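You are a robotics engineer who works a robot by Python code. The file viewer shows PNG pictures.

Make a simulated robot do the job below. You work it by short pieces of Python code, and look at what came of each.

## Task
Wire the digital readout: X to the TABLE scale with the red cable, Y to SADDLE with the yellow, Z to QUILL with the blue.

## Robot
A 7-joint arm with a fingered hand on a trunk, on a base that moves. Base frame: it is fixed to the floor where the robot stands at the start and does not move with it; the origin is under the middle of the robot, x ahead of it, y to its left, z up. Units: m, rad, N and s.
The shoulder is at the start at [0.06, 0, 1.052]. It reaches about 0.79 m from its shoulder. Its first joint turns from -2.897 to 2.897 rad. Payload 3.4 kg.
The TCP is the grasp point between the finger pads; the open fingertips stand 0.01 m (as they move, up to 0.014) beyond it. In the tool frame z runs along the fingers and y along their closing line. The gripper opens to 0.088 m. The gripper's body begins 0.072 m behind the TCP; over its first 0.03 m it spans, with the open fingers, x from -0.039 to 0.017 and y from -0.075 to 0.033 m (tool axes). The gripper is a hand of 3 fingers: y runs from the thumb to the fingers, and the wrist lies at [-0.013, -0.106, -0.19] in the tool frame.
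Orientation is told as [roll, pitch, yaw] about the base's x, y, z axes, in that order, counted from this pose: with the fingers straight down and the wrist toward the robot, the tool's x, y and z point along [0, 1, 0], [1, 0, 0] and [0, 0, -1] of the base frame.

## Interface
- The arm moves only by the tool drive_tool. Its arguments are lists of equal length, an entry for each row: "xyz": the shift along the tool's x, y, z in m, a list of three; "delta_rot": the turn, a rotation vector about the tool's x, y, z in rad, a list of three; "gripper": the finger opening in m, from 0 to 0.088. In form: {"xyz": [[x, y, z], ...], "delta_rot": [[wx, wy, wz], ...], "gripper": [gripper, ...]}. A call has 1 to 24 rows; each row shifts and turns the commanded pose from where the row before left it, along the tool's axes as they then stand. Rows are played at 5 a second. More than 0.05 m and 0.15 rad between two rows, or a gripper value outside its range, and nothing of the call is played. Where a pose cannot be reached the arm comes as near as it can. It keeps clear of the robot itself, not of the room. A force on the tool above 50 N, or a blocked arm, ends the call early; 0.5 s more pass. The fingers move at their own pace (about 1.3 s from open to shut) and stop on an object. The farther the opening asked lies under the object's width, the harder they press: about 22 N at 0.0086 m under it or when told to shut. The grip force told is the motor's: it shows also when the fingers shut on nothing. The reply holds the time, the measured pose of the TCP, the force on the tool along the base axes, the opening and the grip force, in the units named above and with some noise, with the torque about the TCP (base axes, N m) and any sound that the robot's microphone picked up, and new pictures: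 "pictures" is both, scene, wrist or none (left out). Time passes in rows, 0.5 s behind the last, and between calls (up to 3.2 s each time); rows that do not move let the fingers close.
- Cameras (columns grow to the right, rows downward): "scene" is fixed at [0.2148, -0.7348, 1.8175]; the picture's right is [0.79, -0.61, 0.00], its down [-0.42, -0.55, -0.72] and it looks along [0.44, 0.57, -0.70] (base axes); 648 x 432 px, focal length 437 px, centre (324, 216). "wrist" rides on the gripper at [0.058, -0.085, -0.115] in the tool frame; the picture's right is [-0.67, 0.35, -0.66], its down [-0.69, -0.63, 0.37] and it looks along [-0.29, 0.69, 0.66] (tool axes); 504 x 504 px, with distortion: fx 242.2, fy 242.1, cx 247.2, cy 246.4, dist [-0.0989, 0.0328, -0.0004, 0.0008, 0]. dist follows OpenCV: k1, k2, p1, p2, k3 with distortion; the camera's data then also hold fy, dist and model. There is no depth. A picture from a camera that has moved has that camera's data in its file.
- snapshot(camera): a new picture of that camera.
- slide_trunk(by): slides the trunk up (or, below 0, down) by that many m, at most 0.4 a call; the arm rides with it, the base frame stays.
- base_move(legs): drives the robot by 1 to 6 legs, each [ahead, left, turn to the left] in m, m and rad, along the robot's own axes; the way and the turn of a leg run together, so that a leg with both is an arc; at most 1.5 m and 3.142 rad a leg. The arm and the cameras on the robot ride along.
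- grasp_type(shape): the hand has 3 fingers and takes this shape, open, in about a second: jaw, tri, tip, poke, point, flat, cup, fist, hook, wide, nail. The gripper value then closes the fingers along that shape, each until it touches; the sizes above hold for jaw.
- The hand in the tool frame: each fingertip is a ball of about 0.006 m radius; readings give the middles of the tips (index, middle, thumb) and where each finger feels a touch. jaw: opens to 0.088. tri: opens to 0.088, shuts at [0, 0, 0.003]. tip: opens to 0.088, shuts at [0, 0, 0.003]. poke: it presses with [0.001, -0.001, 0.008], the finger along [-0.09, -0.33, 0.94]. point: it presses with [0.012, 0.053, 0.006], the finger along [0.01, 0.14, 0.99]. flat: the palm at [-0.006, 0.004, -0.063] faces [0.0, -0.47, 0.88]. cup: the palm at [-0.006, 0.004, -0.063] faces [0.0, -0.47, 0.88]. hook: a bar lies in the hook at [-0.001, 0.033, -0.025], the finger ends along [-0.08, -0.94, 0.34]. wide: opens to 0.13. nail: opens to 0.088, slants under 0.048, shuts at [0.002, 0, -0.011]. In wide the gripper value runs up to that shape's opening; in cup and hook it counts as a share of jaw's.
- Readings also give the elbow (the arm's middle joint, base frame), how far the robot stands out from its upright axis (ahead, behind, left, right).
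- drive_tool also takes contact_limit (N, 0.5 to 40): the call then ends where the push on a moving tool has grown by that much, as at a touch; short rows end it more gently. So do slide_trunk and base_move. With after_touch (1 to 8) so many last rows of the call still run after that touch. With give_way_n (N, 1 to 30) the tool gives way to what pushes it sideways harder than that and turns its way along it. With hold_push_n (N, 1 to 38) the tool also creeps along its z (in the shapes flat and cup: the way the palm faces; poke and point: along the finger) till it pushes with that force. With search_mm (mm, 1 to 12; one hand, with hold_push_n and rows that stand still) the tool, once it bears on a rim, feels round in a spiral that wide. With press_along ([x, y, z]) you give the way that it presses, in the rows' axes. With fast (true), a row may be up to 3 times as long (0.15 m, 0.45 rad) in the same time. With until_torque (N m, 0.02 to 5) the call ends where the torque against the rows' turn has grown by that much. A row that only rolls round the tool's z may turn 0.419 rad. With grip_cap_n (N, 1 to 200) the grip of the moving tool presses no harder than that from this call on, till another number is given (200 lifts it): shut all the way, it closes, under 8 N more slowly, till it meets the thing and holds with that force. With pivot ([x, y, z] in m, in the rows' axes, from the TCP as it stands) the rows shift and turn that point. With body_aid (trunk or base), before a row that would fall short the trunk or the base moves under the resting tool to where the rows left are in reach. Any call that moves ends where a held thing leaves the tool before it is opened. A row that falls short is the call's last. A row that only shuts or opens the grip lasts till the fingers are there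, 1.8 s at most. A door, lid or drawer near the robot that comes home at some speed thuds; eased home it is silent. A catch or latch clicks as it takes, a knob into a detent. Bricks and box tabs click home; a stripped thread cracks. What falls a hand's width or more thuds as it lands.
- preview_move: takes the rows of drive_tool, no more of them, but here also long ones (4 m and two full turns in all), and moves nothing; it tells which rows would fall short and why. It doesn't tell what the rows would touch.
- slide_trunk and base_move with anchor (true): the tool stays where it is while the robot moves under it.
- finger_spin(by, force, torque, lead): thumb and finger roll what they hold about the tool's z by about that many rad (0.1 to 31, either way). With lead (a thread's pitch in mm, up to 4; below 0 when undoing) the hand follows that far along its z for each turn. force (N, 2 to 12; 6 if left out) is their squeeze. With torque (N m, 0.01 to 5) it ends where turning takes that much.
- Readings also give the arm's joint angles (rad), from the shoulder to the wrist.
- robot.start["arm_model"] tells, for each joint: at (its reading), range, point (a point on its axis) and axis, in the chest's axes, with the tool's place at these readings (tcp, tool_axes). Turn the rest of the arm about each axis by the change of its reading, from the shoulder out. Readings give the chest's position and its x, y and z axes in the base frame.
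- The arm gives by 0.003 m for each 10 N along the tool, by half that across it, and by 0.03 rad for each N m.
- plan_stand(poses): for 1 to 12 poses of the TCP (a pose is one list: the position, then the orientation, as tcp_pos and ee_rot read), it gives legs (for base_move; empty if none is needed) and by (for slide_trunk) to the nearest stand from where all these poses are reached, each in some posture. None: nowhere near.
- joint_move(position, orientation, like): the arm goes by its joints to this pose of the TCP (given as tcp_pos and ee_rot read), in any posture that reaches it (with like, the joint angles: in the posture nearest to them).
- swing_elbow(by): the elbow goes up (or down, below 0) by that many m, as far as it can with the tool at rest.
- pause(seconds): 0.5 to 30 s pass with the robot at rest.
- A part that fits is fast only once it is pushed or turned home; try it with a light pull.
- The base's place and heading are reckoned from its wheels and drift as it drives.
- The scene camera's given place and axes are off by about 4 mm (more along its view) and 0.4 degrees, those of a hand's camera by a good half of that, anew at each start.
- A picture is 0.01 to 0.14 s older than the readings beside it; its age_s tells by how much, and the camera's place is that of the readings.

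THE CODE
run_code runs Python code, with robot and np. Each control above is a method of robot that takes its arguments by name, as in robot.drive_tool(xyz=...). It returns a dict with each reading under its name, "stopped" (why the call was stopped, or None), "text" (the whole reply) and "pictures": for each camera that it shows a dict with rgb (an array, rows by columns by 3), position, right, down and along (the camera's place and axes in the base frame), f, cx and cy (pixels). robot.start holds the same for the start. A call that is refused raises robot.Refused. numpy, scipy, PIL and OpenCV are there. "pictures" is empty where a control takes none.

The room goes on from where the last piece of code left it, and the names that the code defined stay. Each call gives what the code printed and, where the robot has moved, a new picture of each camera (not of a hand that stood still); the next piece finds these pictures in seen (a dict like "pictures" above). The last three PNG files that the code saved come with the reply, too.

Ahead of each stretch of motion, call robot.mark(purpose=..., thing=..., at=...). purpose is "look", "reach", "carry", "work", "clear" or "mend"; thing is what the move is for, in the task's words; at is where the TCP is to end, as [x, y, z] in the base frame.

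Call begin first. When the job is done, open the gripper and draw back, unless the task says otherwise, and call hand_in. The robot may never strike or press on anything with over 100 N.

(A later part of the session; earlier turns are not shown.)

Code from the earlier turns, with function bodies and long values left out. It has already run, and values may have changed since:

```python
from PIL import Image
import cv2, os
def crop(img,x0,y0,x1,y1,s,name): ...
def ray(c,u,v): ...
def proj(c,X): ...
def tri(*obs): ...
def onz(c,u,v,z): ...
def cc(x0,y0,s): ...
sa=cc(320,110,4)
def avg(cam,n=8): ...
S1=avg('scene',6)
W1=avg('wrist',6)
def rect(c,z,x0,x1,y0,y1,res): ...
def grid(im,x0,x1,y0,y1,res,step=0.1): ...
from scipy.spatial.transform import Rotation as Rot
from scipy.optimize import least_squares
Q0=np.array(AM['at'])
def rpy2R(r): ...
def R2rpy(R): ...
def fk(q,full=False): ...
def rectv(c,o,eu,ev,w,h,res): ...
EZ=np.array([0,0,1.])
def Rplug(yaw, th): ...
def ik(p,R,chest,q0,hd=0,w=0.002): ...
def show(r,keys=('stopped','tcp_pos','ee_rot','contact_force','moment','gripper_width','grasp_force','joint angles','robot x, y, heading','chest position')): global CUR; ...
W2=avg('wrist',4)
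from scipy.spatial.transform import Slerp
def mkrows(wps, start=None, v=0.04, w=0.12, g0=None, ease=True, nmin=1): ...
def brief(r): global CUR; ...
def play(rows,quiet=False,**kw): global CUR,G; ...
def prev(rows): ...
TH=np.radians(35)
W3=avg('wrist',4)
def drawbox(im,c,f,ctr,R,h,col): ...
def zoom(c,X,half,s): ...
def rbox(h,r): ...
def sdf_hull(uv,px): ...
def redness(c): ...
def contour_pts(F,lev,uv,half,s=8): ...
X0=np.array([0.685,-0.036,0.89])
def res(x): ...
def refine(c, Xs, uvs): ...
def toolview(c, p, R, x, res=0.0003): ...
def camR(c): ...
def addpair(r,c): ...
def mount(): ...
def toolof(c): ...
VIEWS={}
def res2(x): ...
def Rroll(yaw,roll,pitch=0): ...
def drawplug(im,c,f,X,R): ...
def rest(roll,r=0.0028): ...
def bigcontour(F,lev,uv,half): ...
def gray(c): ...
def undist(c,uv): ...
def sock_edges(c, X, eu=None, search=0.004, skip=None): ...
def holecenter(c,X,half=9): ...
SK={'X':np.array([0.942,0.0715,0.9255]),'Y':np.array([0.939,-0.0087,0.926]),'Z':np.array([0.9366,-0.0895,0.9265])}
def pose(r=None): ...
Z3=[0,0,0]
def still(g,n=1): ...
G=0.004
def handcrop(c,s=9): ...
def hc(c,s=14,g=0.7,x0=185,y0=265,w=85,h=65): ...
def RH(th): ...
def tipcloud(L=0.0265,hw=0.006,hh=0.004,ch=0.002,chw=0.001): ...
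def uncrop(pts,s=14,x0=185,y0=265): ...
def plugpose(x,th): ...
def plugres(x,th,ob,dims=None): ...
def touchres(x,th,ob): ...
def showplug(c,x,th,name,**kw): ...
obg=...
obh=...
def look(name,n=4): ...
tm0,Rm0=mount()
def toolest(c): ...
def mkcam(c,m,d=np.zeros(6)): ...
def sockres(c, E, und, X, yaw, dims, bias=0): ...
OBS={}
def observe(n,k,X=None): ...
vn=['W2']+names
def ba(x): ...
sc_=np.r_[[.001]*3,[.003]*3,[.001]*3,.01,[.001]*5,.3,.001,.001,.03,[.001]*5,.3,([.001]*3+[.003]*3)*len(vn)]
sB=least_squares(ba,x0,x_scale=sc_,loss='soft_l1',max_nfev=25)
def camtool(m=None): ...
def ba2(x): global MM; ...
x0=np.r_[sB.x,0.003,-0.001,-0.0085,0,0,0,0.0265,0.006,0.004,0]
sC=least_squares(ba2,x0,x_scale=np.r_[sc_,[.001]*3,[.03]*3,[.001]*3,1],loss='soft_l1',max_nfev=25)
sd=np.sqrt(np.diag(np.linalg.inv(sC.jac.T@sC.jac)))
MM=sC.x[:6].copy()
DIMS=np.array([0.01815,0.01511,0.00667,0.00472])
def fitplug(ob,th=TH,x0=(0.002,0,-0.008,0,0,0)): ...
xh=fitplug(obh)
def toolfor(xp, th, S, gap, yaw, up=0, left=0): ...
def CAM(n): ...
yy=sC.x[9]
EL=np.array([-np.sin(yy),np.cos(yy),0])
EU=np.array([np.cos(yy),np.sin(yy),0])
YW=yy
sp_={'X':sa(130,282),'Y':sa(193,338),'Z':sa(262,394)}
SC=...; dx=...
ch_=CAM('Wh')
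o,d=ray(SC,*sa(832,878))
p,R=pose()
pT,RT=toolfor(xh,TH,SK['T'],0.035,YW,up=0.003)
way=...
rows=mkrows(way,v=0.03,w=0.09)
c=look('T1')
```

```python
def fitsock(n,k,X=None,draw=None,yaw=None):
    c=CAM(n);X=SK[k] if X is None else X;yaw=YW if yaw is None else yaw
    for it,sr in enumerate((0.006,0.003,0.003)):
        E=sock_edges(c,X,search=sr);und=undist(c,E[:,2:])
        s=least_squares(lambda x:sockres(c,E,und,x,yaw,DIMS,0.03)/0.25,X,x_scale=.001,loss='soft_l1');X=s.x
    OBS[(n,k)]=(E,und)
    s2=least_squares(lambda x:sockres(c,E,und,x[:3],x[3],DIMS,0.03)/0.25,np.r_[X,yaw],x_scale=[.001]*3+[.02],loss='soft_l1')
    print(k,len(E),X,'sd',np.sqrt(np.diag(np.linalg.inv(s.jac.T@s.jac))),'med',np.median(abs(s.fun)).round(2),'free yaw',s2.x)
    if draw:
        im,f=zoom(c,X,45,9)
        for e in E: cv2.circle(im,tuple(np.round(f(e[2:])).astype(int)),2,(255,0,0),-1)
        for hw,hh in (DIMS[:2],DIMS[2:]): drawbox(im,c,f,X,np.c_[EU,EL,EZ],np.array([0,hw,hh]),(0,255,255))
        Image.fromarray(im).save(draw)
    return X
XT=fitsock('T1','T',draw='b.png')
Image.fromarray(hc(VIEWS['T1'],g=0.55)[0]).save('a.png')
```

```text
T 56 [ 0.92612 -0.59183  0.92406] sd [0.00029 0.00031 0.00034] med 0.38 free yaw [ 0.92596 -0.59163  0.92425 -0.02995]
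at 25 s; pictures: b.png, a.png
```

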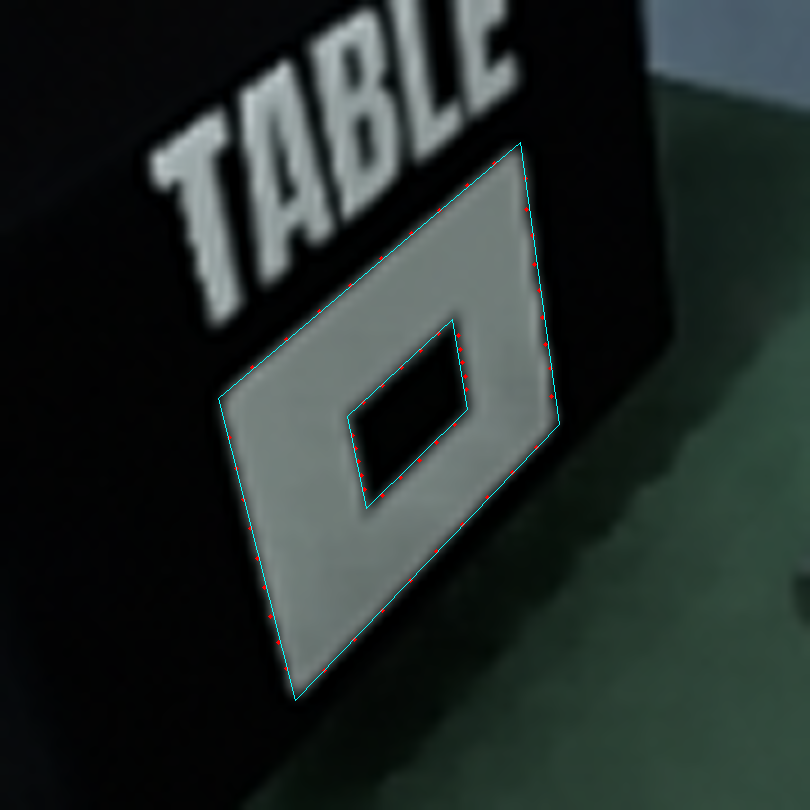

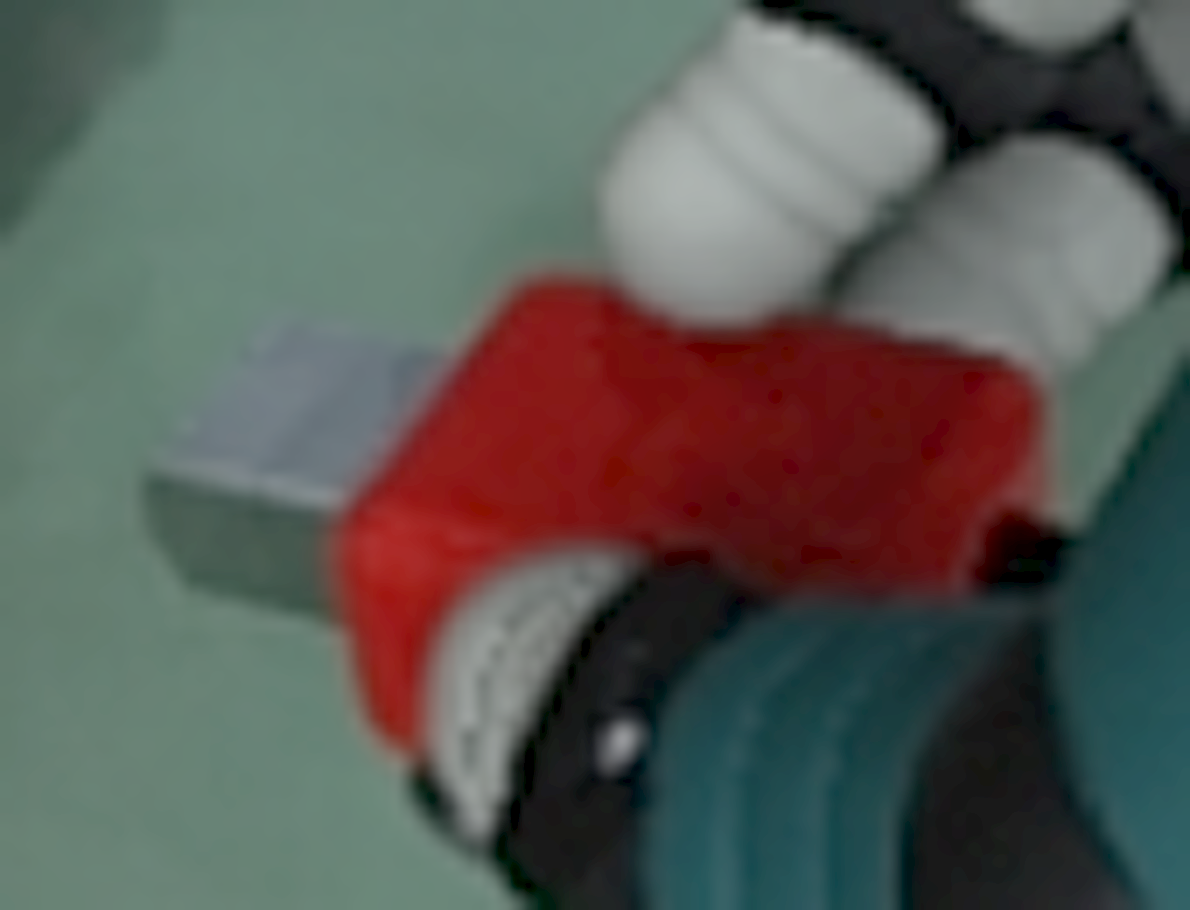

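```python
obT=dict(body=uncrop([(520,285),(560,268),(605,278),(830,315),(950,345),(1010,360),(1045,400),(1052,480),(330,545),(345,630),(372,730),(405,762),(450,365),(370,480)]),
 tip=uncrop([(290,315),(370,333),(440,352),(245,350),(185,425),(140,480),(148,530),(185,583),(255,602),(325,618)]),line=uncrop([(165,465),(340,505)]),
 touch=[[0.0015,0.013,0.0095],[-0.0086,0.0129,0.0022],[-0.0009,-0.0086,0.0013]])
xT=fitplug(obT,x0=xh);showplug(VIEWS['T1'],xT,TH,'a.png',g=0.55)
```

```text
pos mm [  0.4  -0.7 -10.8] yaw pitch roll [ 1.8 15.8 12.7] sd [0.1 0.3 0.5 0.6 0.7 0.9] [-1.6  0.4  0.   1.5 -0.1 -0.2 -0.1  0.4  1.8  0.  -0.8  0.4 -0.4 -0.7 -0.2 -0.5 -1.6 -0.   0.1  1.4  1.8 -0.6 -2.6 -2.8  0.   0.1  0.8  0.3  0.1]
at 25 s; pictures: a.png
```

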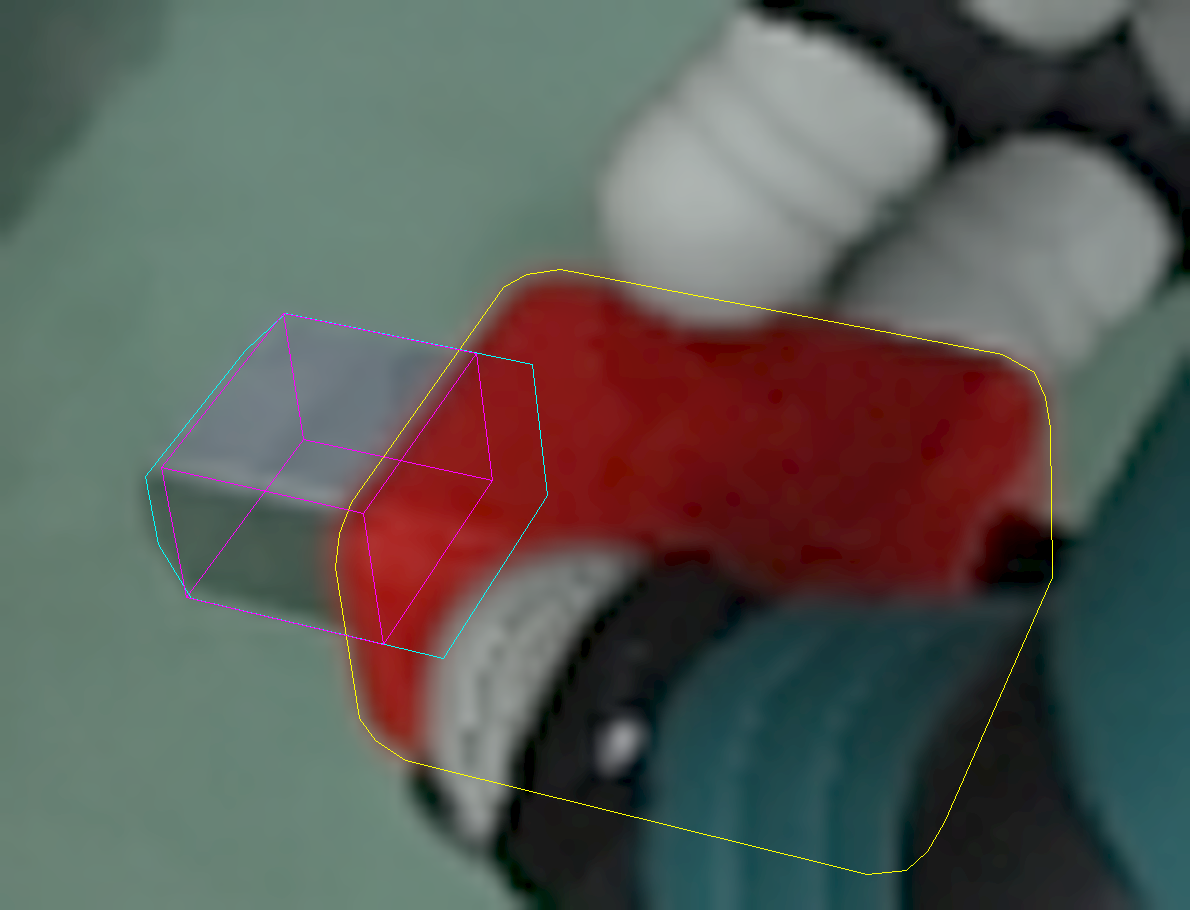

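```python
SK['T']=XT
xT2=xT.copy();xT2[5]-=0.02;xT2[4]+=0.015
pT,RT=toolfor(xT2,TH,XT,0.004,YW,up=0.0003)
st=toolest(VIEWS['T1'])
rows=mkrows([(pT,RT)],start=st,v=0.010,w=0.05)
print(pT,R2rpy(RT),len(rows['xyz']))
r=play(rows,grip_cap_n=7)
c=look('T2');Image.fromarray(hc(c,g=0.55)[0]).save('a.png')
XT=fitsock('T2','T',draw='b.png')
```

```text
[ 0.89243 -0.58797  0.93425] [ 0.90787 -0.19213 -1.63462] 4
time: 26.7
tcp_pos: [0.8924, -0.5868, 0.9355]
ee_rot: [0.905, -0.189, -1.636]
contact_force: [-0.7, 0.9, -0.3]
moment: [-0.02, -0.02, 0.03]
gripper_width: 0.017
grasp_force: 2.9
fingertips: [[0.0056, 0.0131, 0.0027], [-0.009, 0.0151, 0.0029], [0.0, -0.0147, 0.0022]]
touch: [-, [-0.0097, 0.0112, 0.003], [-0.0015, -0.0096, 0.0031]]
joint angles: [0.276, 1.208, -0.801, 1.051, 2.52, 0.113, -0.766]
joints allow a turn about the tool's z of: [0.698, -0.175]
T 43 [ 0.92544 -0.59066  0.92397] sd [0.00029 0.00036 0.00039] med 0.25 free yaw [ 0.92534 -0.59051  0.92411 -0.03055]
at 27 s; pictures: scene, wrist, a.png, b.png
```

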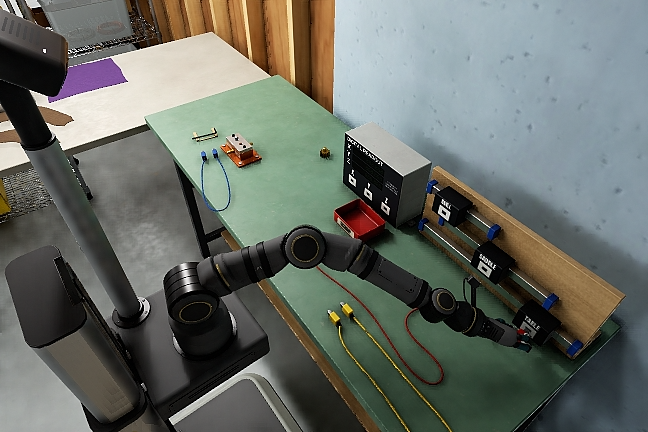

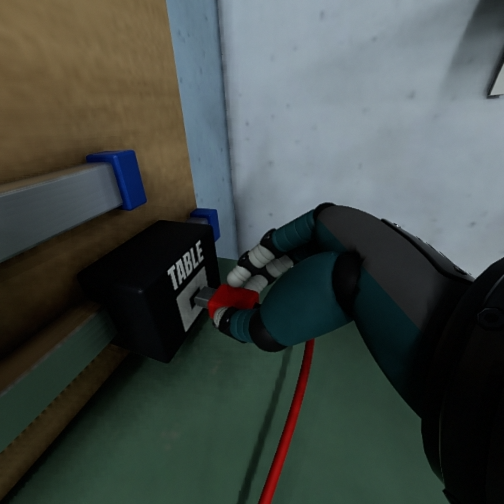

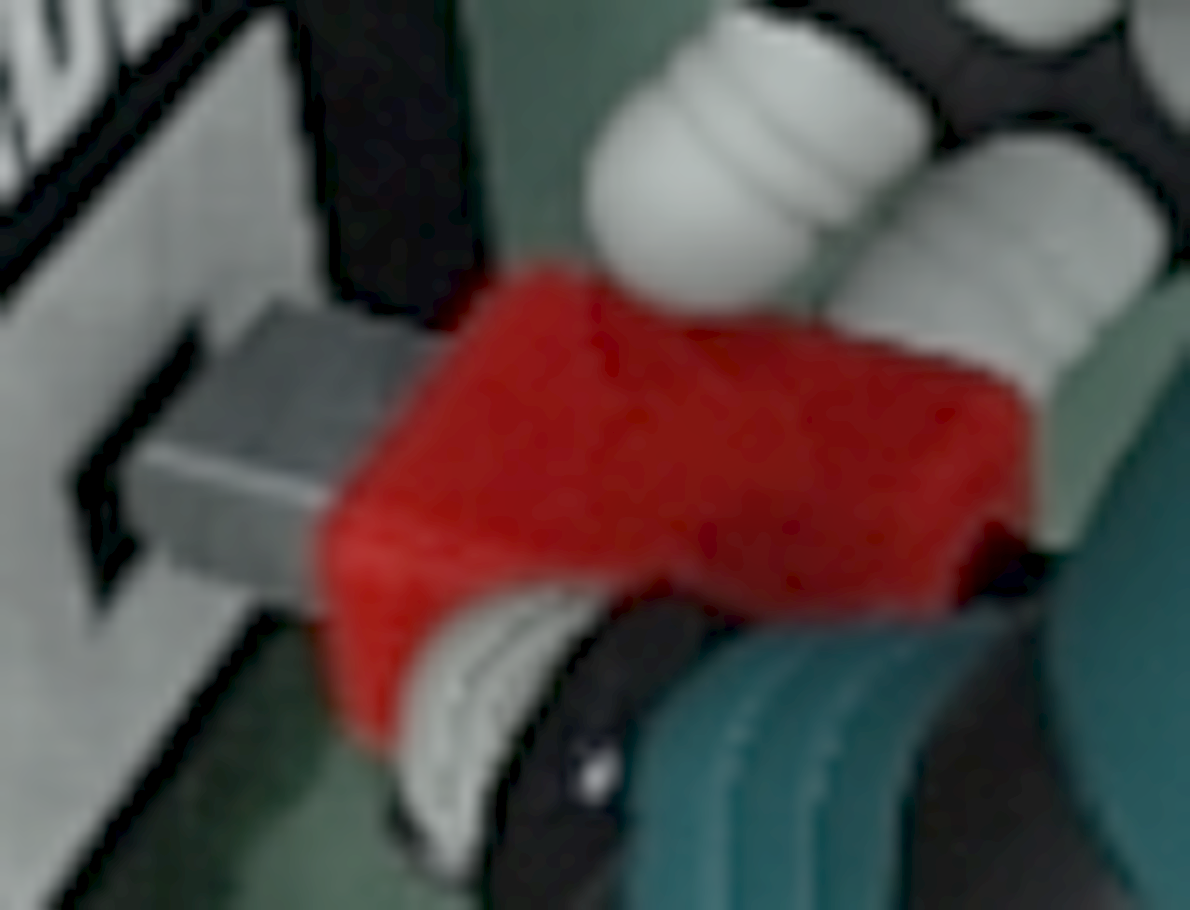

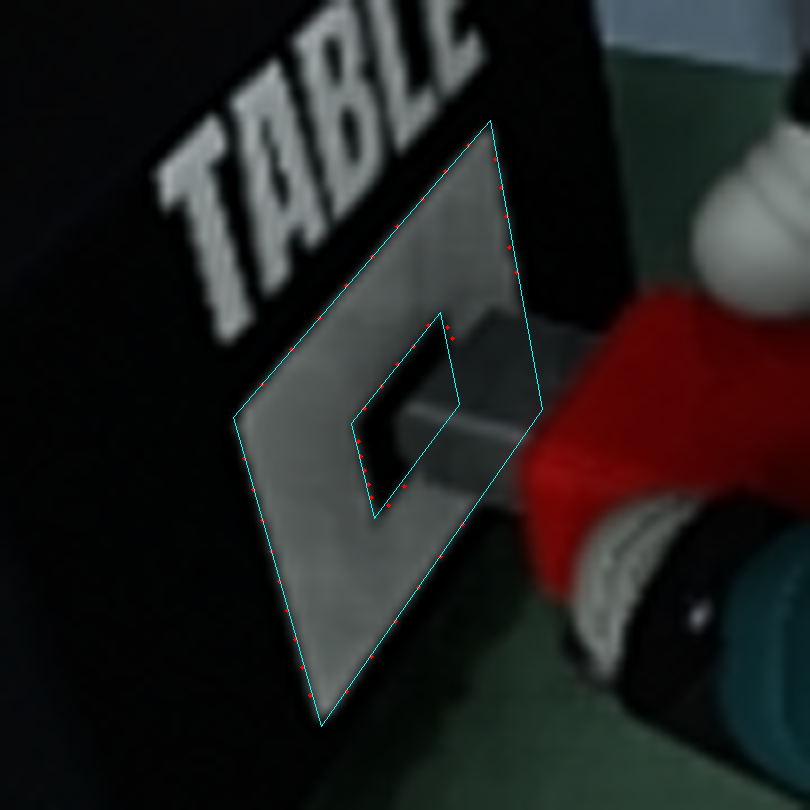

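```python
obT2=dict(body=uncrop([(510,275),(550,258),(600,275),(830,328),(950,358),(1005,378),(1033,420),(1036,490),(312,545),(325,630),(350,725),(385,757),(440,355),(355,470)]),
 tip=uncrop([(275,300),(360,322),(435,342),(235,335),(170,410),(122,465),(130,515),(170,565),(240,590),(305,610)]),line=uncrop([(148,455),(325,495)]),
 touch=[[-0.0097,0.0112,0.003],[-0.0015,-0.0096,0.0031]])
xT2=fitplug(obT2,x0=xT);showplug(VIEWS['T2'],xT2,TH,'a.png',g=0.55)
def rel(n,xp,S,th=TH):
    p,R=toolest(VIEWS[n]);X,Rp=plugpose(xp,th);Rs=np.c_[EU,EL,EZ];Rw=R@Rp;nose=p+R@X+Rw[:,0]*0.0263
    d=Rs.T@(nose-S);e=Rot.from_matrix(Rs.T@Rw).as_euler('ZYX')
    print('nose rel socket (fwd,left,up) mm',(d*1000).round(1),'yaw pitch roll',np.degrees(e).round(1));return d,e
rel('T2',xT2,XT)
```

```text
pos mm [  1.2  -0.1 -10.8] yaw pitch roll [ 0.1 14.7 11.5] sd [0.1 0.3 0.5 0.7 0.8 1.4] [-0.8  1.5  0.2  0.2 -0.3 -0.6  0.   0.3  1.2 -0.1 -0.8  0.5 -0.4 -0.6 -0.2 -0.4 -0.8 -0.3  0.2  1.9  2.1 -1.5 -2.6 -2.2  1.9 -1.6 -0.3 -0. ]
nose rel socket (fwd,left,up) mm [-3.   0.1  2.8] yaw pitch roll [-1.3 -2.1  0.7]
at 27 s; pictures: a.png
```

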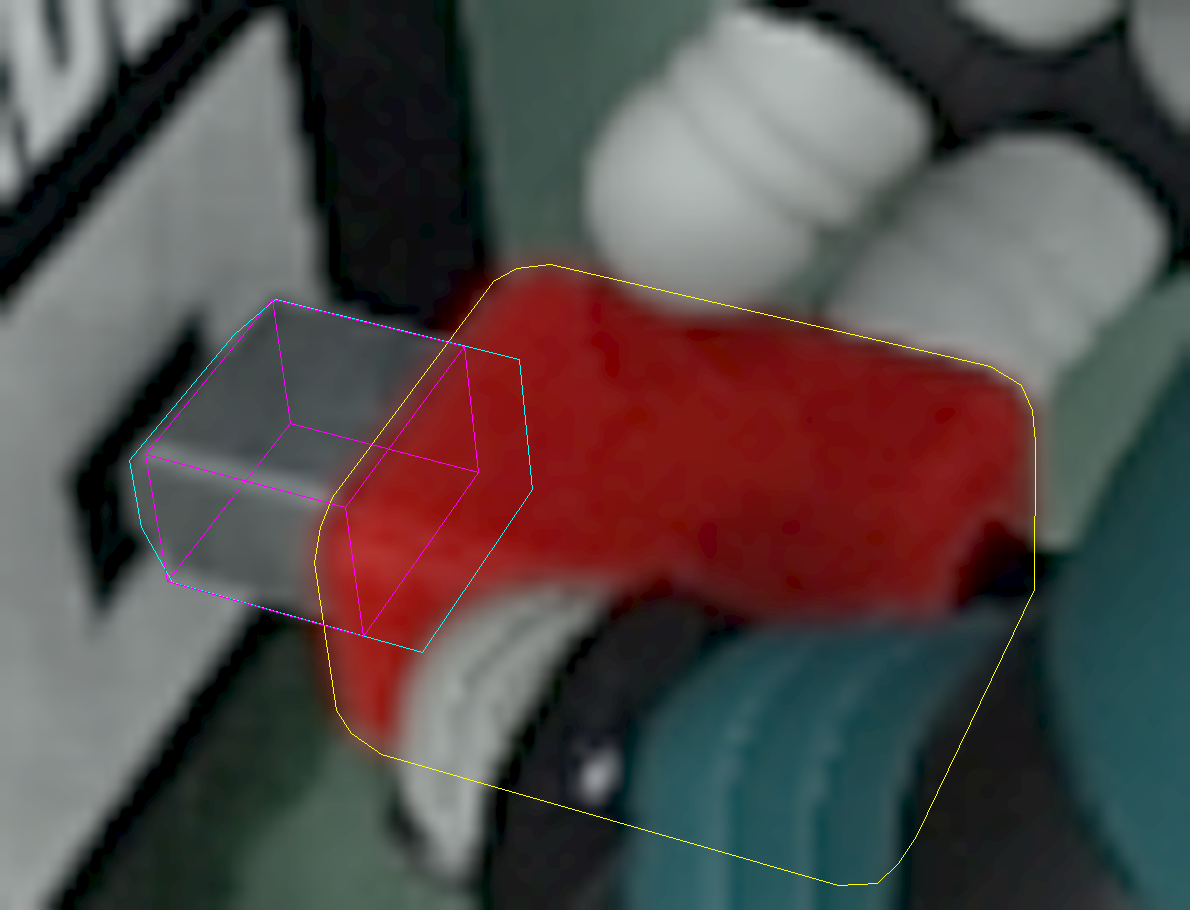

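```python
def lin(R,steps,g=None):
    g=G if g is None else g
    return dict(xyz=[(R.T@(s[0]*EU+s[1]*EL+s[2]*EZ)).tolist() for s in steps],delta_rot=[Z3]*len(steps),gripper=[g]*len(steps))
robot.mark(purpose='work',thing='red cable plug into the TABLE socket',at=[0.908,-0.587,0.932])
p,R=toolest(VIEWS['T2'])
r=play(lin(R,[(0.0005,0,-0.0027)]+[(0.0015,0,0)]+[(0.002,0,0)]*6),contact_limit=3.0)
c=look('T3');Image.fromarray(hc(c,g=0.55,x0=180)[0]).save('a.png')
XT3=fitsock('T3','T',X=XT);print((toolest(c)[0]-XT3)@np.c_[EU,EL,EZ],(p-XT)@np.c_[EU,EL,EZ])
```

```text
STOPPED stopped in row 8: the force on the tool changed by as much as was asked; the commanded pose now lies on the row's line, as far along as the tool got
time: 28.7
tcp_pos: [0.898, -0.5883, 0.9304]
ee_rot: [0.905, -0.189, -1.636]
contact_force: [-0.6, 0.9, 0.2]
moment: [0.01, -0.02, 0.01]
gripper_width: 0.0186
grasp_force: 6.6
fingertips: [[0.005, 0.0128, 0.0015], [-0.009, 0.0151, 0.0029], [-0.0013, -0.0141, 0.002]]
touch: [[0.0034, 0.0118, 0.0079], [-0.0099, 0.0114, 0.0024], [-0.001, -0.0095, 0.0031]]
joint angles: [0.297, 1.23, -0.778, 1.0, 2.505, 0.086, -0.757]
joints allow a turn about the tool's z of: [0.698, -0.175]
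stopped in row 8: the force on the tool changed by as much as was asked; the commanded pose now lies on the row's line, as far along as the tool got
T 28 [ 0.92585 -0.59103  0.92348] sd [0.00028 0.00038 0.00039] med 0.19 free yaw [ 0.92575 -0.59085  0.92364 -0.03035]
[-0.02689  0.00321  0.00759] [-0.03347  0.00282  0.01166]
at 29 s; pictures: scene, wrist, a.png
```

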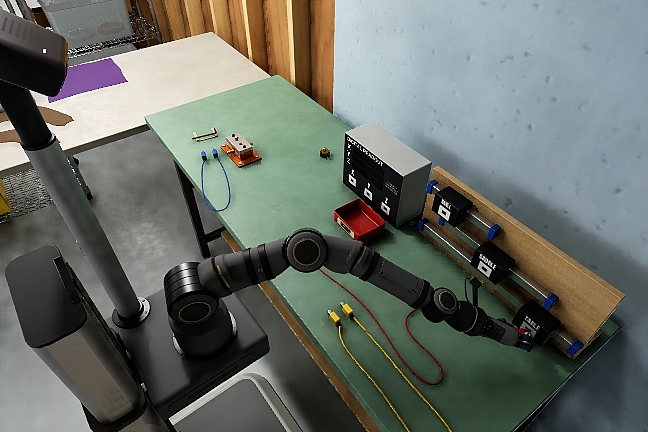

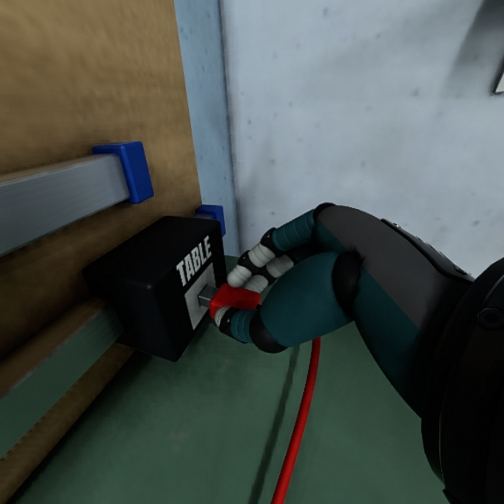

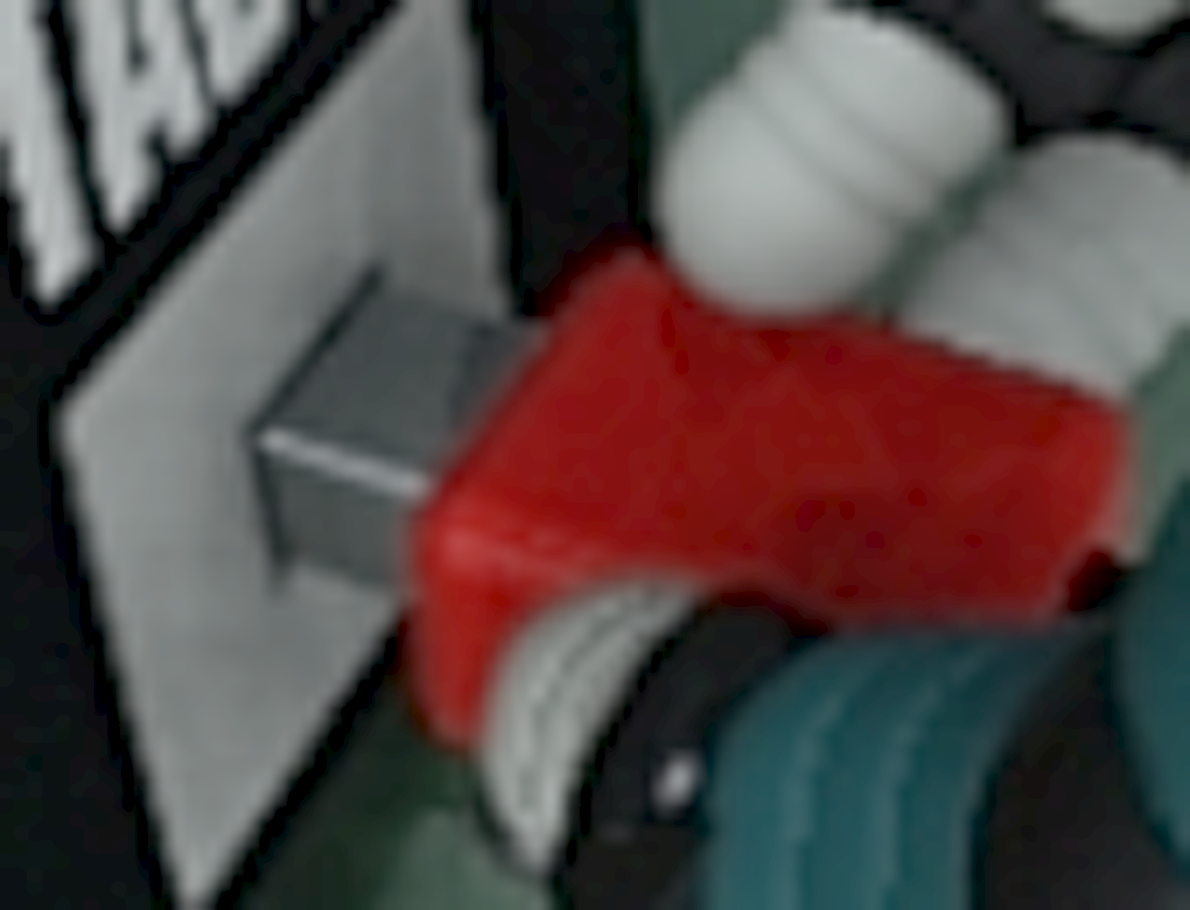

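```python
p,R=toolest(VIEWS['T3'])
r=play(lin(R,[(0.001,0,0.001),(0.001,0,0)]+[(0.002,0,0)]*7),contact_limit=14.0,grip_cap_n=200)
c=look('T4');Image.fromarray(hc(c,g=0.55,x0=180)[0]).save('a.png')
XT4=fitsock('T4','T',X=XT3);print((toolest(c)[0]-XT4)@np.c_[EU,EL,EZ])
```

```text
STOPPED stopped in row 9: the force on the tool changed by as much as was asked; the commanded pose now lies on the row's line, as far along as the tool got
time: 31.0
tcp_pos: [0.9062, -0.5882, 0.9348]
ee_rot: [0.906, -0.19, -1.633]
contact_force: [-7.3, 4.4, 2.6]
moment: [0.01, -0.03, 0.04]
gripper_width: 0.0127
grasp_force: 21.7
fingertips: [[0.0033, 0.0007, -0.0018], [-0.0094, 0.0172, 0.0037], [-0.0022, -0.0107, 0.0018]]
touch: [[0.0015, -0.0006, 0.0052], [-0.0088, 0.014, 0.0026], [-0.002, -0.0072, 0.002]]
joint angles: [0.333, 1.225, -0.714, 0.944, 2.45, 0.042, -0.757]
joints allow a turn about the tool's z of: [0.524, -0.175]
stopped in row 9: the force on the tool changed by as much as was asked; the commanded pose now lies on the row's line, as far along as the tool got
T 25 [ 0.92556 -0.59141  0.92295] sd [0.00031 0.00047 0.00049] med 0.34 free yaw [ 0.92538 -0.59108  0.92326 -0.02881]
[-0.02008  0.00413  0.01203]
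at 31 s; pictures: scene, wrist, a.png
```

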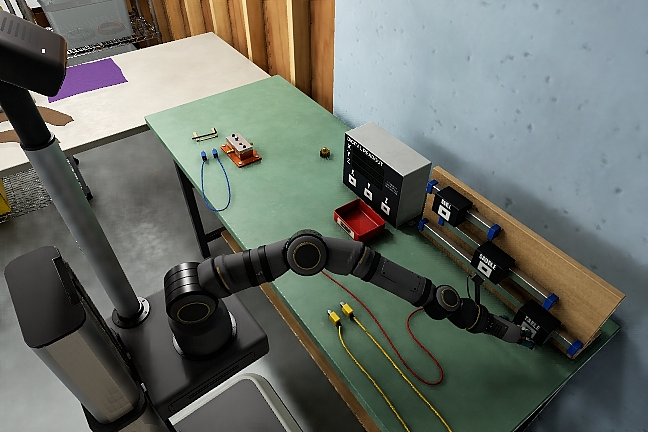

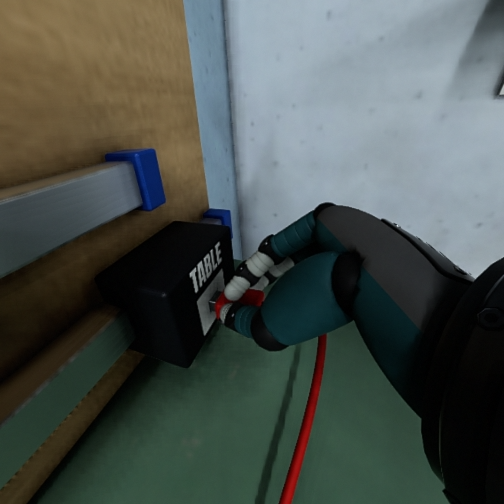

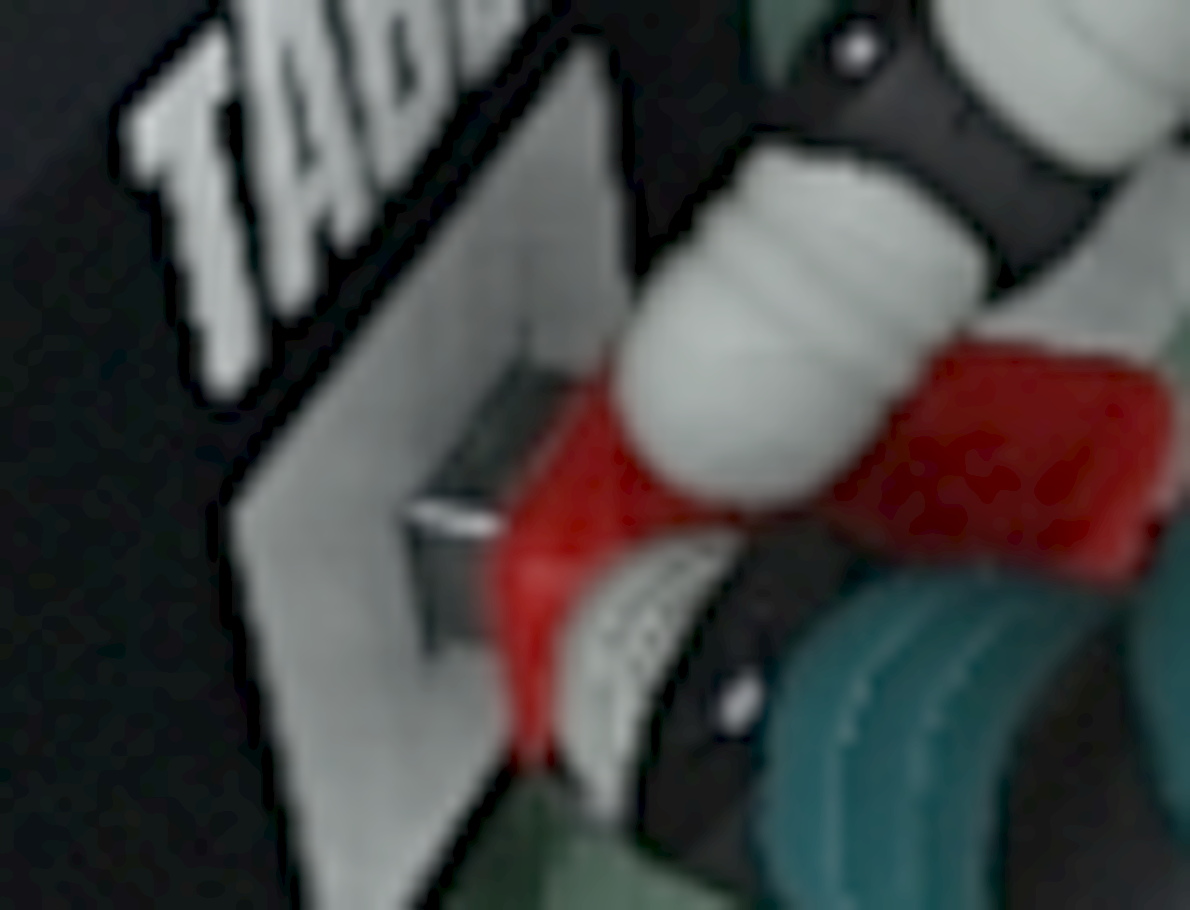

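```python
def Rins(yaw,th,roll=0):  # roll>0: thumb side down
    return Rot.from_rotvec(-roll*np.array([np.cos(yaw),np.sin(yaw),0])).as_matrix()@Rplug(yaw,th)
SK['T']=np.array([0.9257,-0.5912,0.9236])
robot.mark(purpose='mend',thing='red cable plug in the TABLE socket (grip it lower)',at=[0.904,-0.590,0.926])
st=toolest(VIEWS['T4']);R2=Rins(YW,np.radians(40),np.radians(5));p2=XT4-0.0212*EU+0.0028*EZ+0.0005*EL
prev(mkrows([(p2,R2,0.036),(p2+0.008*EU,R2,0.036)],start=st,v=0.004,w=0.06))
r=play(dict(xyz=[(st[1].T@(-0.0012*EU)).tolist()],delta_rot=[Z3],gripper=[0.036]),quiet=True)
r=play(mkrows([(p2,R2,0.036)],start=(st[0]-0.0003*EU,st[1]),v=0.004,w=0.06))
c=look('T5');Image.fromarray(hc(c,g=0.55,x0=180,h=80,s=12)[0]).save('a.png')
XT5=fitsock('T5','T',X=XT4);print((toolest(c)[0]-XT5)@np.c_[EU,EL,EZ])
```

```text
7 rows
every row is in reach
fingertips at the last pose, as now bent (base frame): [[0.917, -0.593, 0.927], [0.909, -0.61, 0.915], [0.914, -0.582, 0.92]]
time: 33.4
tcp_pos: [0.9059, -0.5915, 0.9227]
ee_rot: [0.698, -0.089, -1.608]
contact_force: [0.9, 0.2, -0.7]
moment: [-0.02, 0.0, -0.02]
gripper_width: 0.0373
grasp_force: 0.0
fingertips: [[0.0051, 0.0238, 0.0032], [-0.0091, 0.0237, 0.0028], [-0.0001, -0.0244, 0.0026]]
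joint angles: [0.7, 1.239, 0.122, 0.613, 2.332, -0.426, -1.435]
joints allow a turn about the tool's z of: [0.0, -1.222]
T 27 [ 0.92497 -0.59091  0.92407] sd [0.00025 0.00045 0.00061] med 0.21 free yaw [ 0.92497 -0.59091  0.92408 -0.0331 ]
[-0.01943 -0.001   -0.00082]
at 33 s; pictures: scene, wrist, a.png
```

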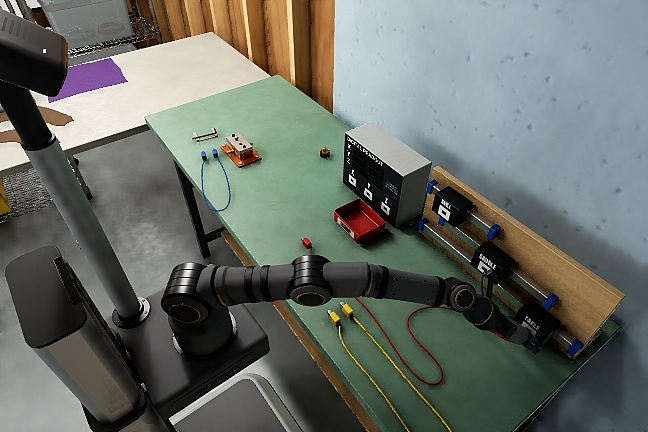

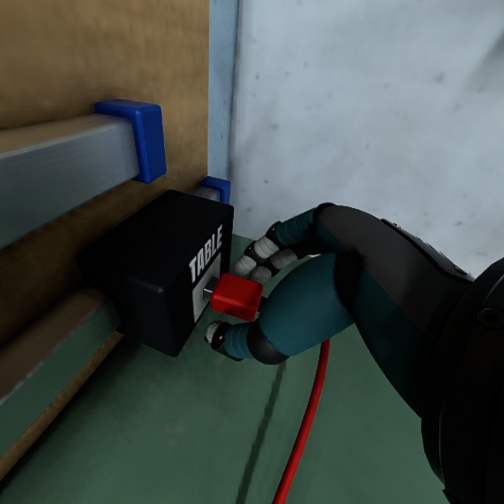

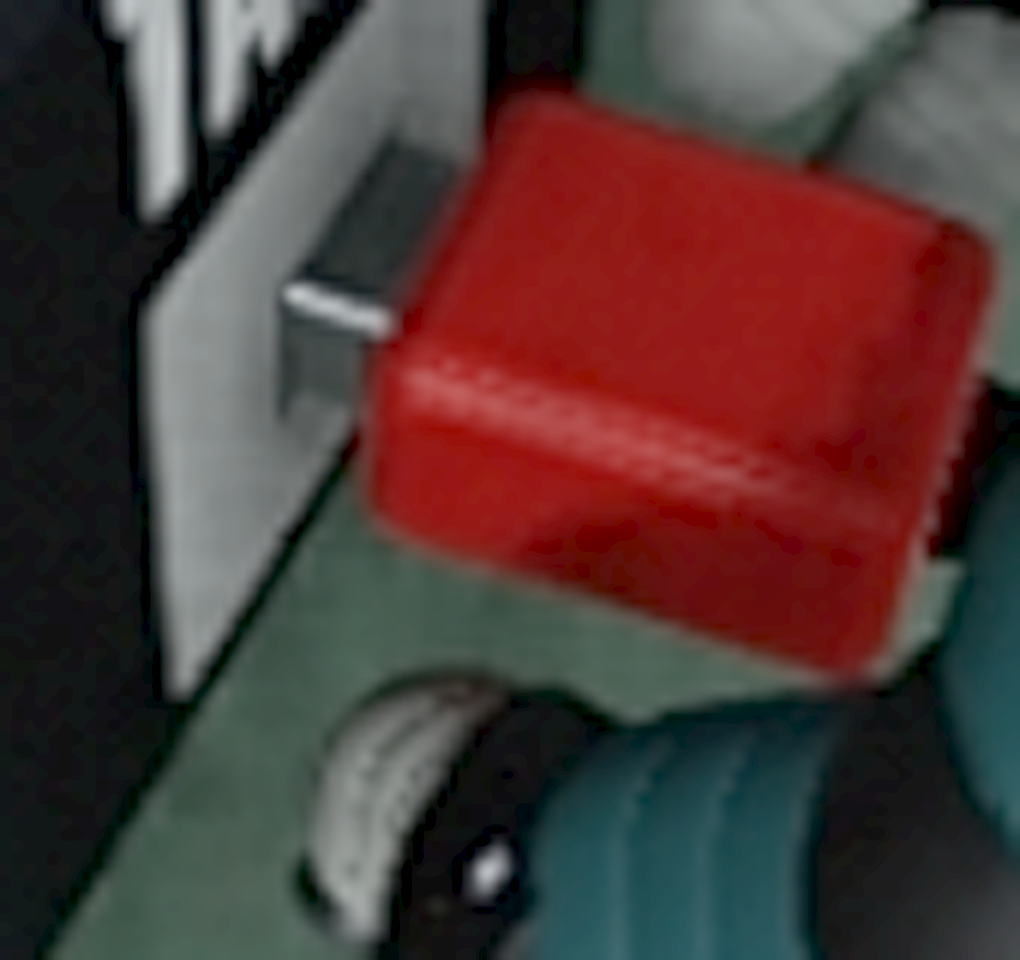

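```python
def bodycontour(c,Xt,F=None,half=36,lev=0.15,step=4):
    F=redness(c) if F is None else F
    return bigcontour(F,lev,proj(camtool(),Xt)[0],half)[::step]
kb=bodycontour(c,[0,0,0])
u5=lambda P:uncrop(P,12,180,265)
ob5=dict(body=kb,tip=u5([(400,140),(465,162),(290,385),(350,400)]),line=u5([(290,294),(390,322)]),touch=[])
p,R=toolest(c);th5=np.radians(40)
def f5(x):
    X,Rp=plugpose(x,th5);Rw=R@Rp;Xw=p+R@X;t=((XT5-Xw)@EU)/(Rw[:,0]@EU);e=Xw+t*Rw[:,0]-XT5
    rr=plugres(x,th5,ob5);rr[:len(kb)]=(rr[:len(kb)]-0.8)*0.6
    return np.r_[rr,e@EL/0.0005,e@EZ/0.0005]
s=least_squares(f5,[0,0,0,0,0,0],x_scale=[.001]*3+[.05]*3,loss='soft_l1');x5=s.x
print(x5[:3]*1000,np.degrees(x5[3:]),s.fun[-2:]);rel('T5',x5,XT5,th5);showplug(c,x5,th5,'a.png',g=0.55,x0=180,h=80,s=12)
```

```text
[0.31042 0.35358 0.9332 ] [ 2.38374 -0.26766  4.7635 ] [0.30034 0.19359]
nose rel socket (fwd,left,up) mm [7.2 0.4 0.1] yaw pitch roll [ 2.1 -0.  -0.4]
at 33 s; pictures: a.png
```

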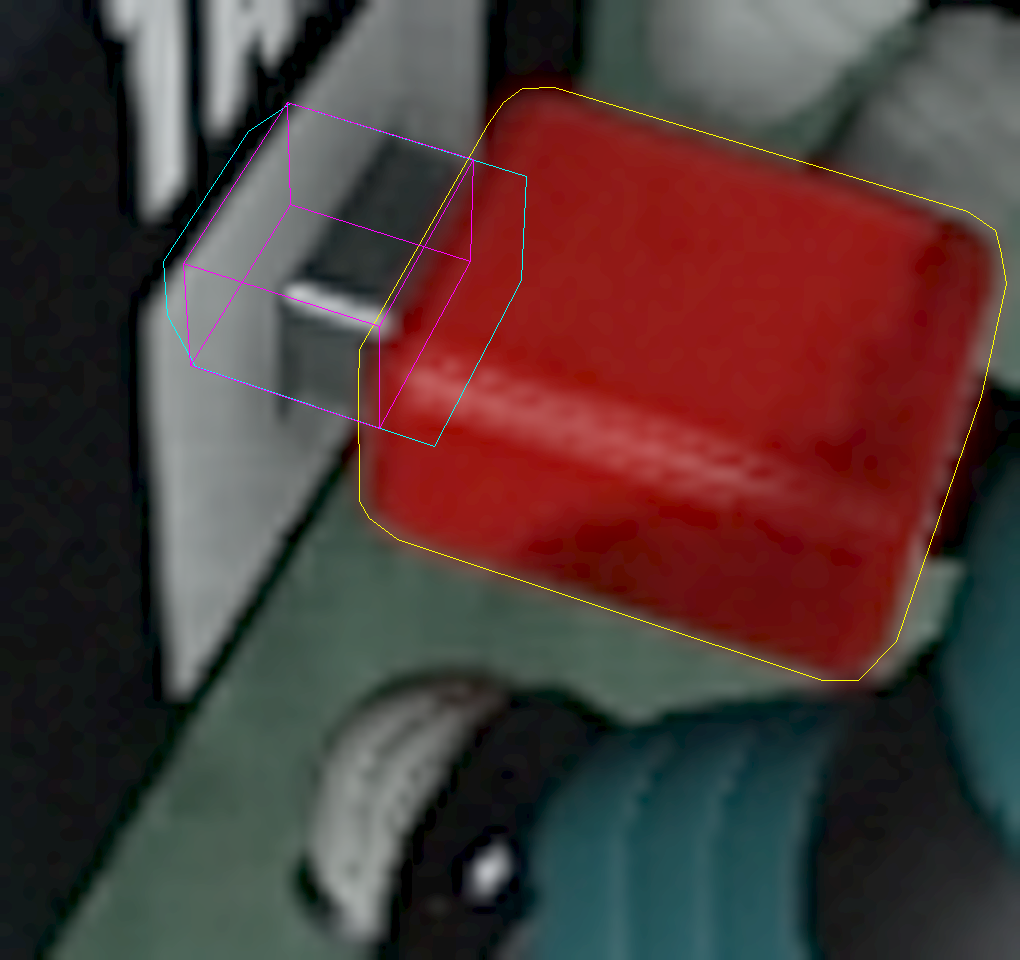

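```python
p,R=toolest(VIEWS['T5'])
r=play(lin(R,[(-0.0023,0.0009,0.0033)],g=0.030),quiet=True)
r=play(still(0.006,2))
robot.mark(purpose='work',thing='red cable plug into the TABLE socket',at=[0.909,-0.590,0.926])
r=play(lin(R,[(0.0015,0,0)]*10),contact_limit=25.0)
c=look('T6');Image.fromarray(hc(c,g=0.55,x0=180,h=80,s=12)[0]).save('a.png')
XT6=fitsock('T6','T',X=XT5);print((toolest(c)[0]-XT6)@np.c_[EU,EL,EZ])
```

```text
time: 35.5
tcp_pos: [0.9028, -0.5928, 0.9264]
ee_rot: [0.699, -0.089, -1.61]
contact_force: [-1.9, -1.1, -0.3]
mean force: [-0.43, -0.59, 0.03]
moment: [0.06, -0.01, -0.06]
gripper_width: 0.0136
grasp_force: 21.6
fingertips: [[0.0077, 0.0127, 0.0047], [-0.0082, 0.0143, 0.003], [0.0009, -0.0142, 0.0028]]
touch: [[0.0066, 0.0109, 0.0043], [-0.0093, 0.0115, 0.0033], [0.001, -0.011, 0.0024]]
joint angles: [0.702, 1.21, 0.112, 0.656, 2.325, -0.414, -1.417]
joints allow a turn about the tool's z of: [0.175, -1.222]
time: 38.0
tcp_pos: [0.9107, -0.5932, 0.928]
ee_rot: [0.694, -0.084, -1.61]
contact_force: [-22.3, 6.3, 2.4]
moment: [0.21, 0.14, 0.0]
gripper_width: 0.0152
grasp_force: 21.6
fingertips: [[0.0018, 0.0133, 0.0029], [-0.0082, 0.0143, 0.003], [-0.0063, -0.0145, 0.0021]]
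touch: [[0.0022, 0.0096, 0.0032], [-0.0095, 0.01, 0.0021], [-0.0056, -0.0125, 0.0023]]
joint angles: [0.696, 1.368, 0.216, 0.363, 2.374, -0.543, -1.585]
joints allow a turn about the tool's z of: [0.0, -1.047]
T 20 [ 0.92152 -0.58317  0.93541] sd [0.00115 0.00215 0.00324] med 0.33 free yaw [ 0.92152 -0.58318  0.9354  -0.03325]
[-0.01043 -0.00953 -0.00678]
at 38 s; pictures: scene, wrist, a.png
```

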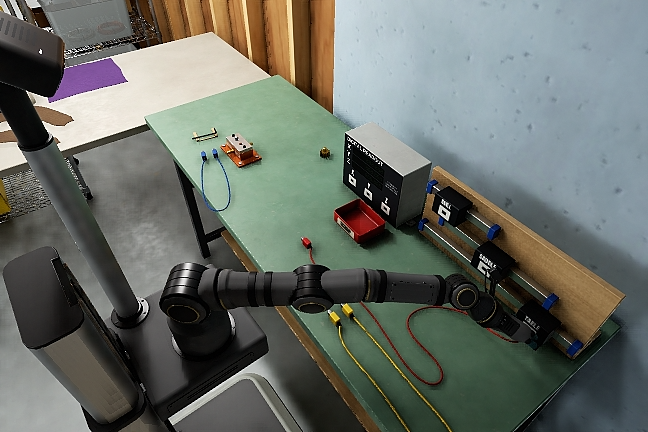

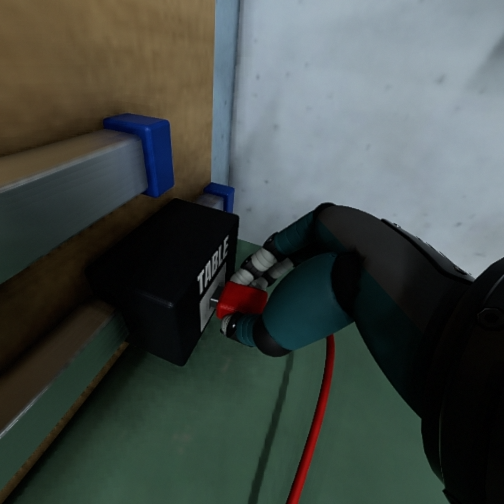

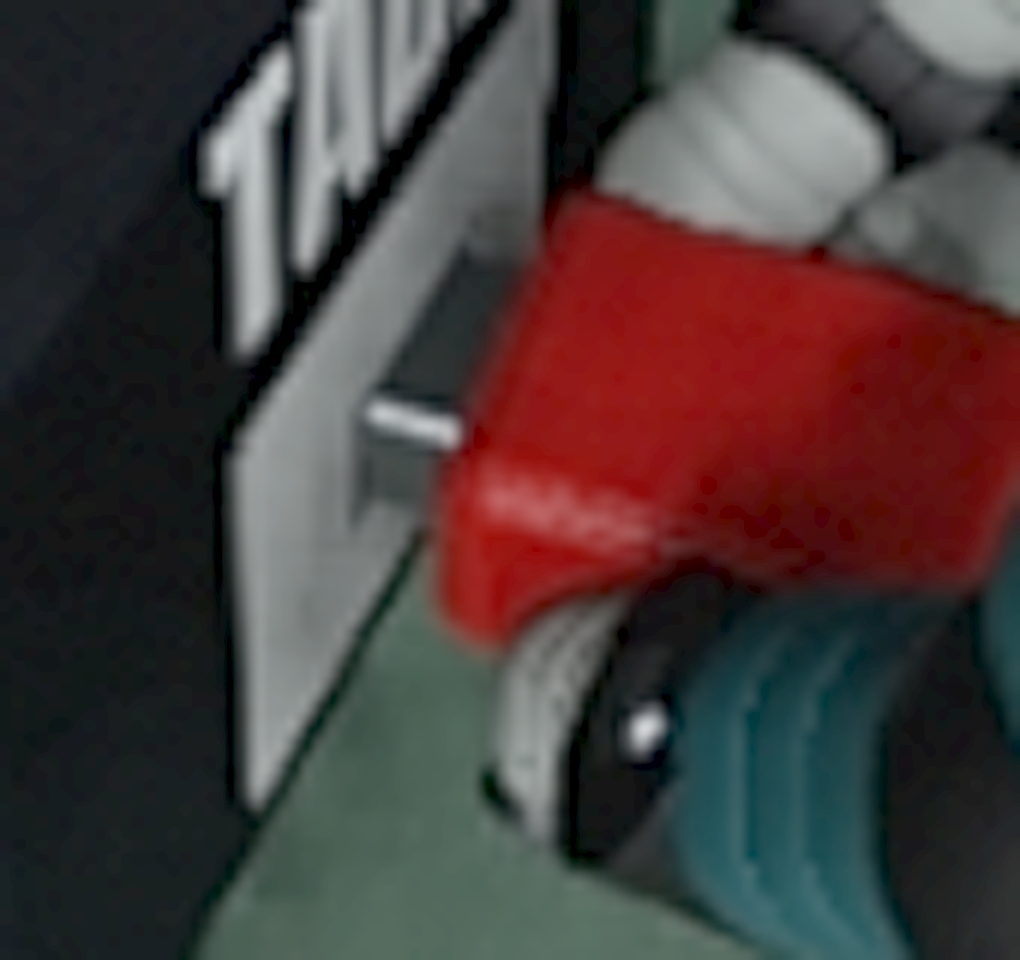

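```python
ims=[]
for n,k in (('W3','X'),('W4','Y'),('Wg','Y'),('Wh','Z'),('Wh','Q'),('T1','T')):
    cc_=CAM(n);X=SK[k]
    try: X=fitsock(n,k)
    except Exception as e: print(e)
    im=rectv(cc_,X,-EL,-EZ,0.04,0.034,0.0001);ims.append((255*(im/255.)**0.4).astype(np.uint8)[:340,:400])
Image.fromarray(np.vstack([np.hstack(ims[:3]),np.hstack(ims[3:])])).save('a.png')
ims=[(255*(zoom(cv,X,12,24)[0]/255.)**0.6).astype(np.uint8) for cv in (W2,W1) for X in ([0.594,-0.262,0.891],[0.634,-0.262,0.891])]
Image.fromarray(np.vstack([np.hstack(ims[:2]),np.hstack(ims[2:])])).save('b.png')
Image.fromarray(np.hstack([hc(VIEWS[n],g=0.55,x0=185,y0=270,w=50,h=60,s=9)[0] for n in ('T4','T5','T6')])).save('c.png')
```

```text
X 56 [0.94433 0.06865 0.92359] sd [0.00118 0.00053 0.00063] med 0.3 free yaw [ 0.94314  0.06813  0.92423 -0.04664]
Y 56 [ 0.9421  -0.0121   0.92233] sd [0.00081 0.00014 0.00028] med 0.23 free yaw [ 0.94168 -0.01215  0.92248 -0.04634]
Y 56 [ 0.94215 -0.01252  0.92342] sd [0.00082 0.00014 0.00029] med 0.46 free yaw [ 0.9425  -0.01248  0.92329 -0.02178]
Z 56 [ 0.93762 -0.09209  0.92411] sd [0.00079 0.00014 0.00051] med 0.34 free yaw [ 0.9373  -0.09214  0.92432 -0.04333]
Q 56 [ 0.93265 -0.29225  1.06269] sd [0.00049 0.00033 0.00005] med 0.38 free yaw [ 0.93278 -0.29233  1.06268 -0.03514]
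T 56 [ 0.92612 -0.59183  0.92405] sd [0.00029 0.00031 0.00034] med 0.37 free yaw [ 0.92596 -0.59163  0.92425 -0.02994]
at 38 s; pictures: a.png, b.png, c.png
```

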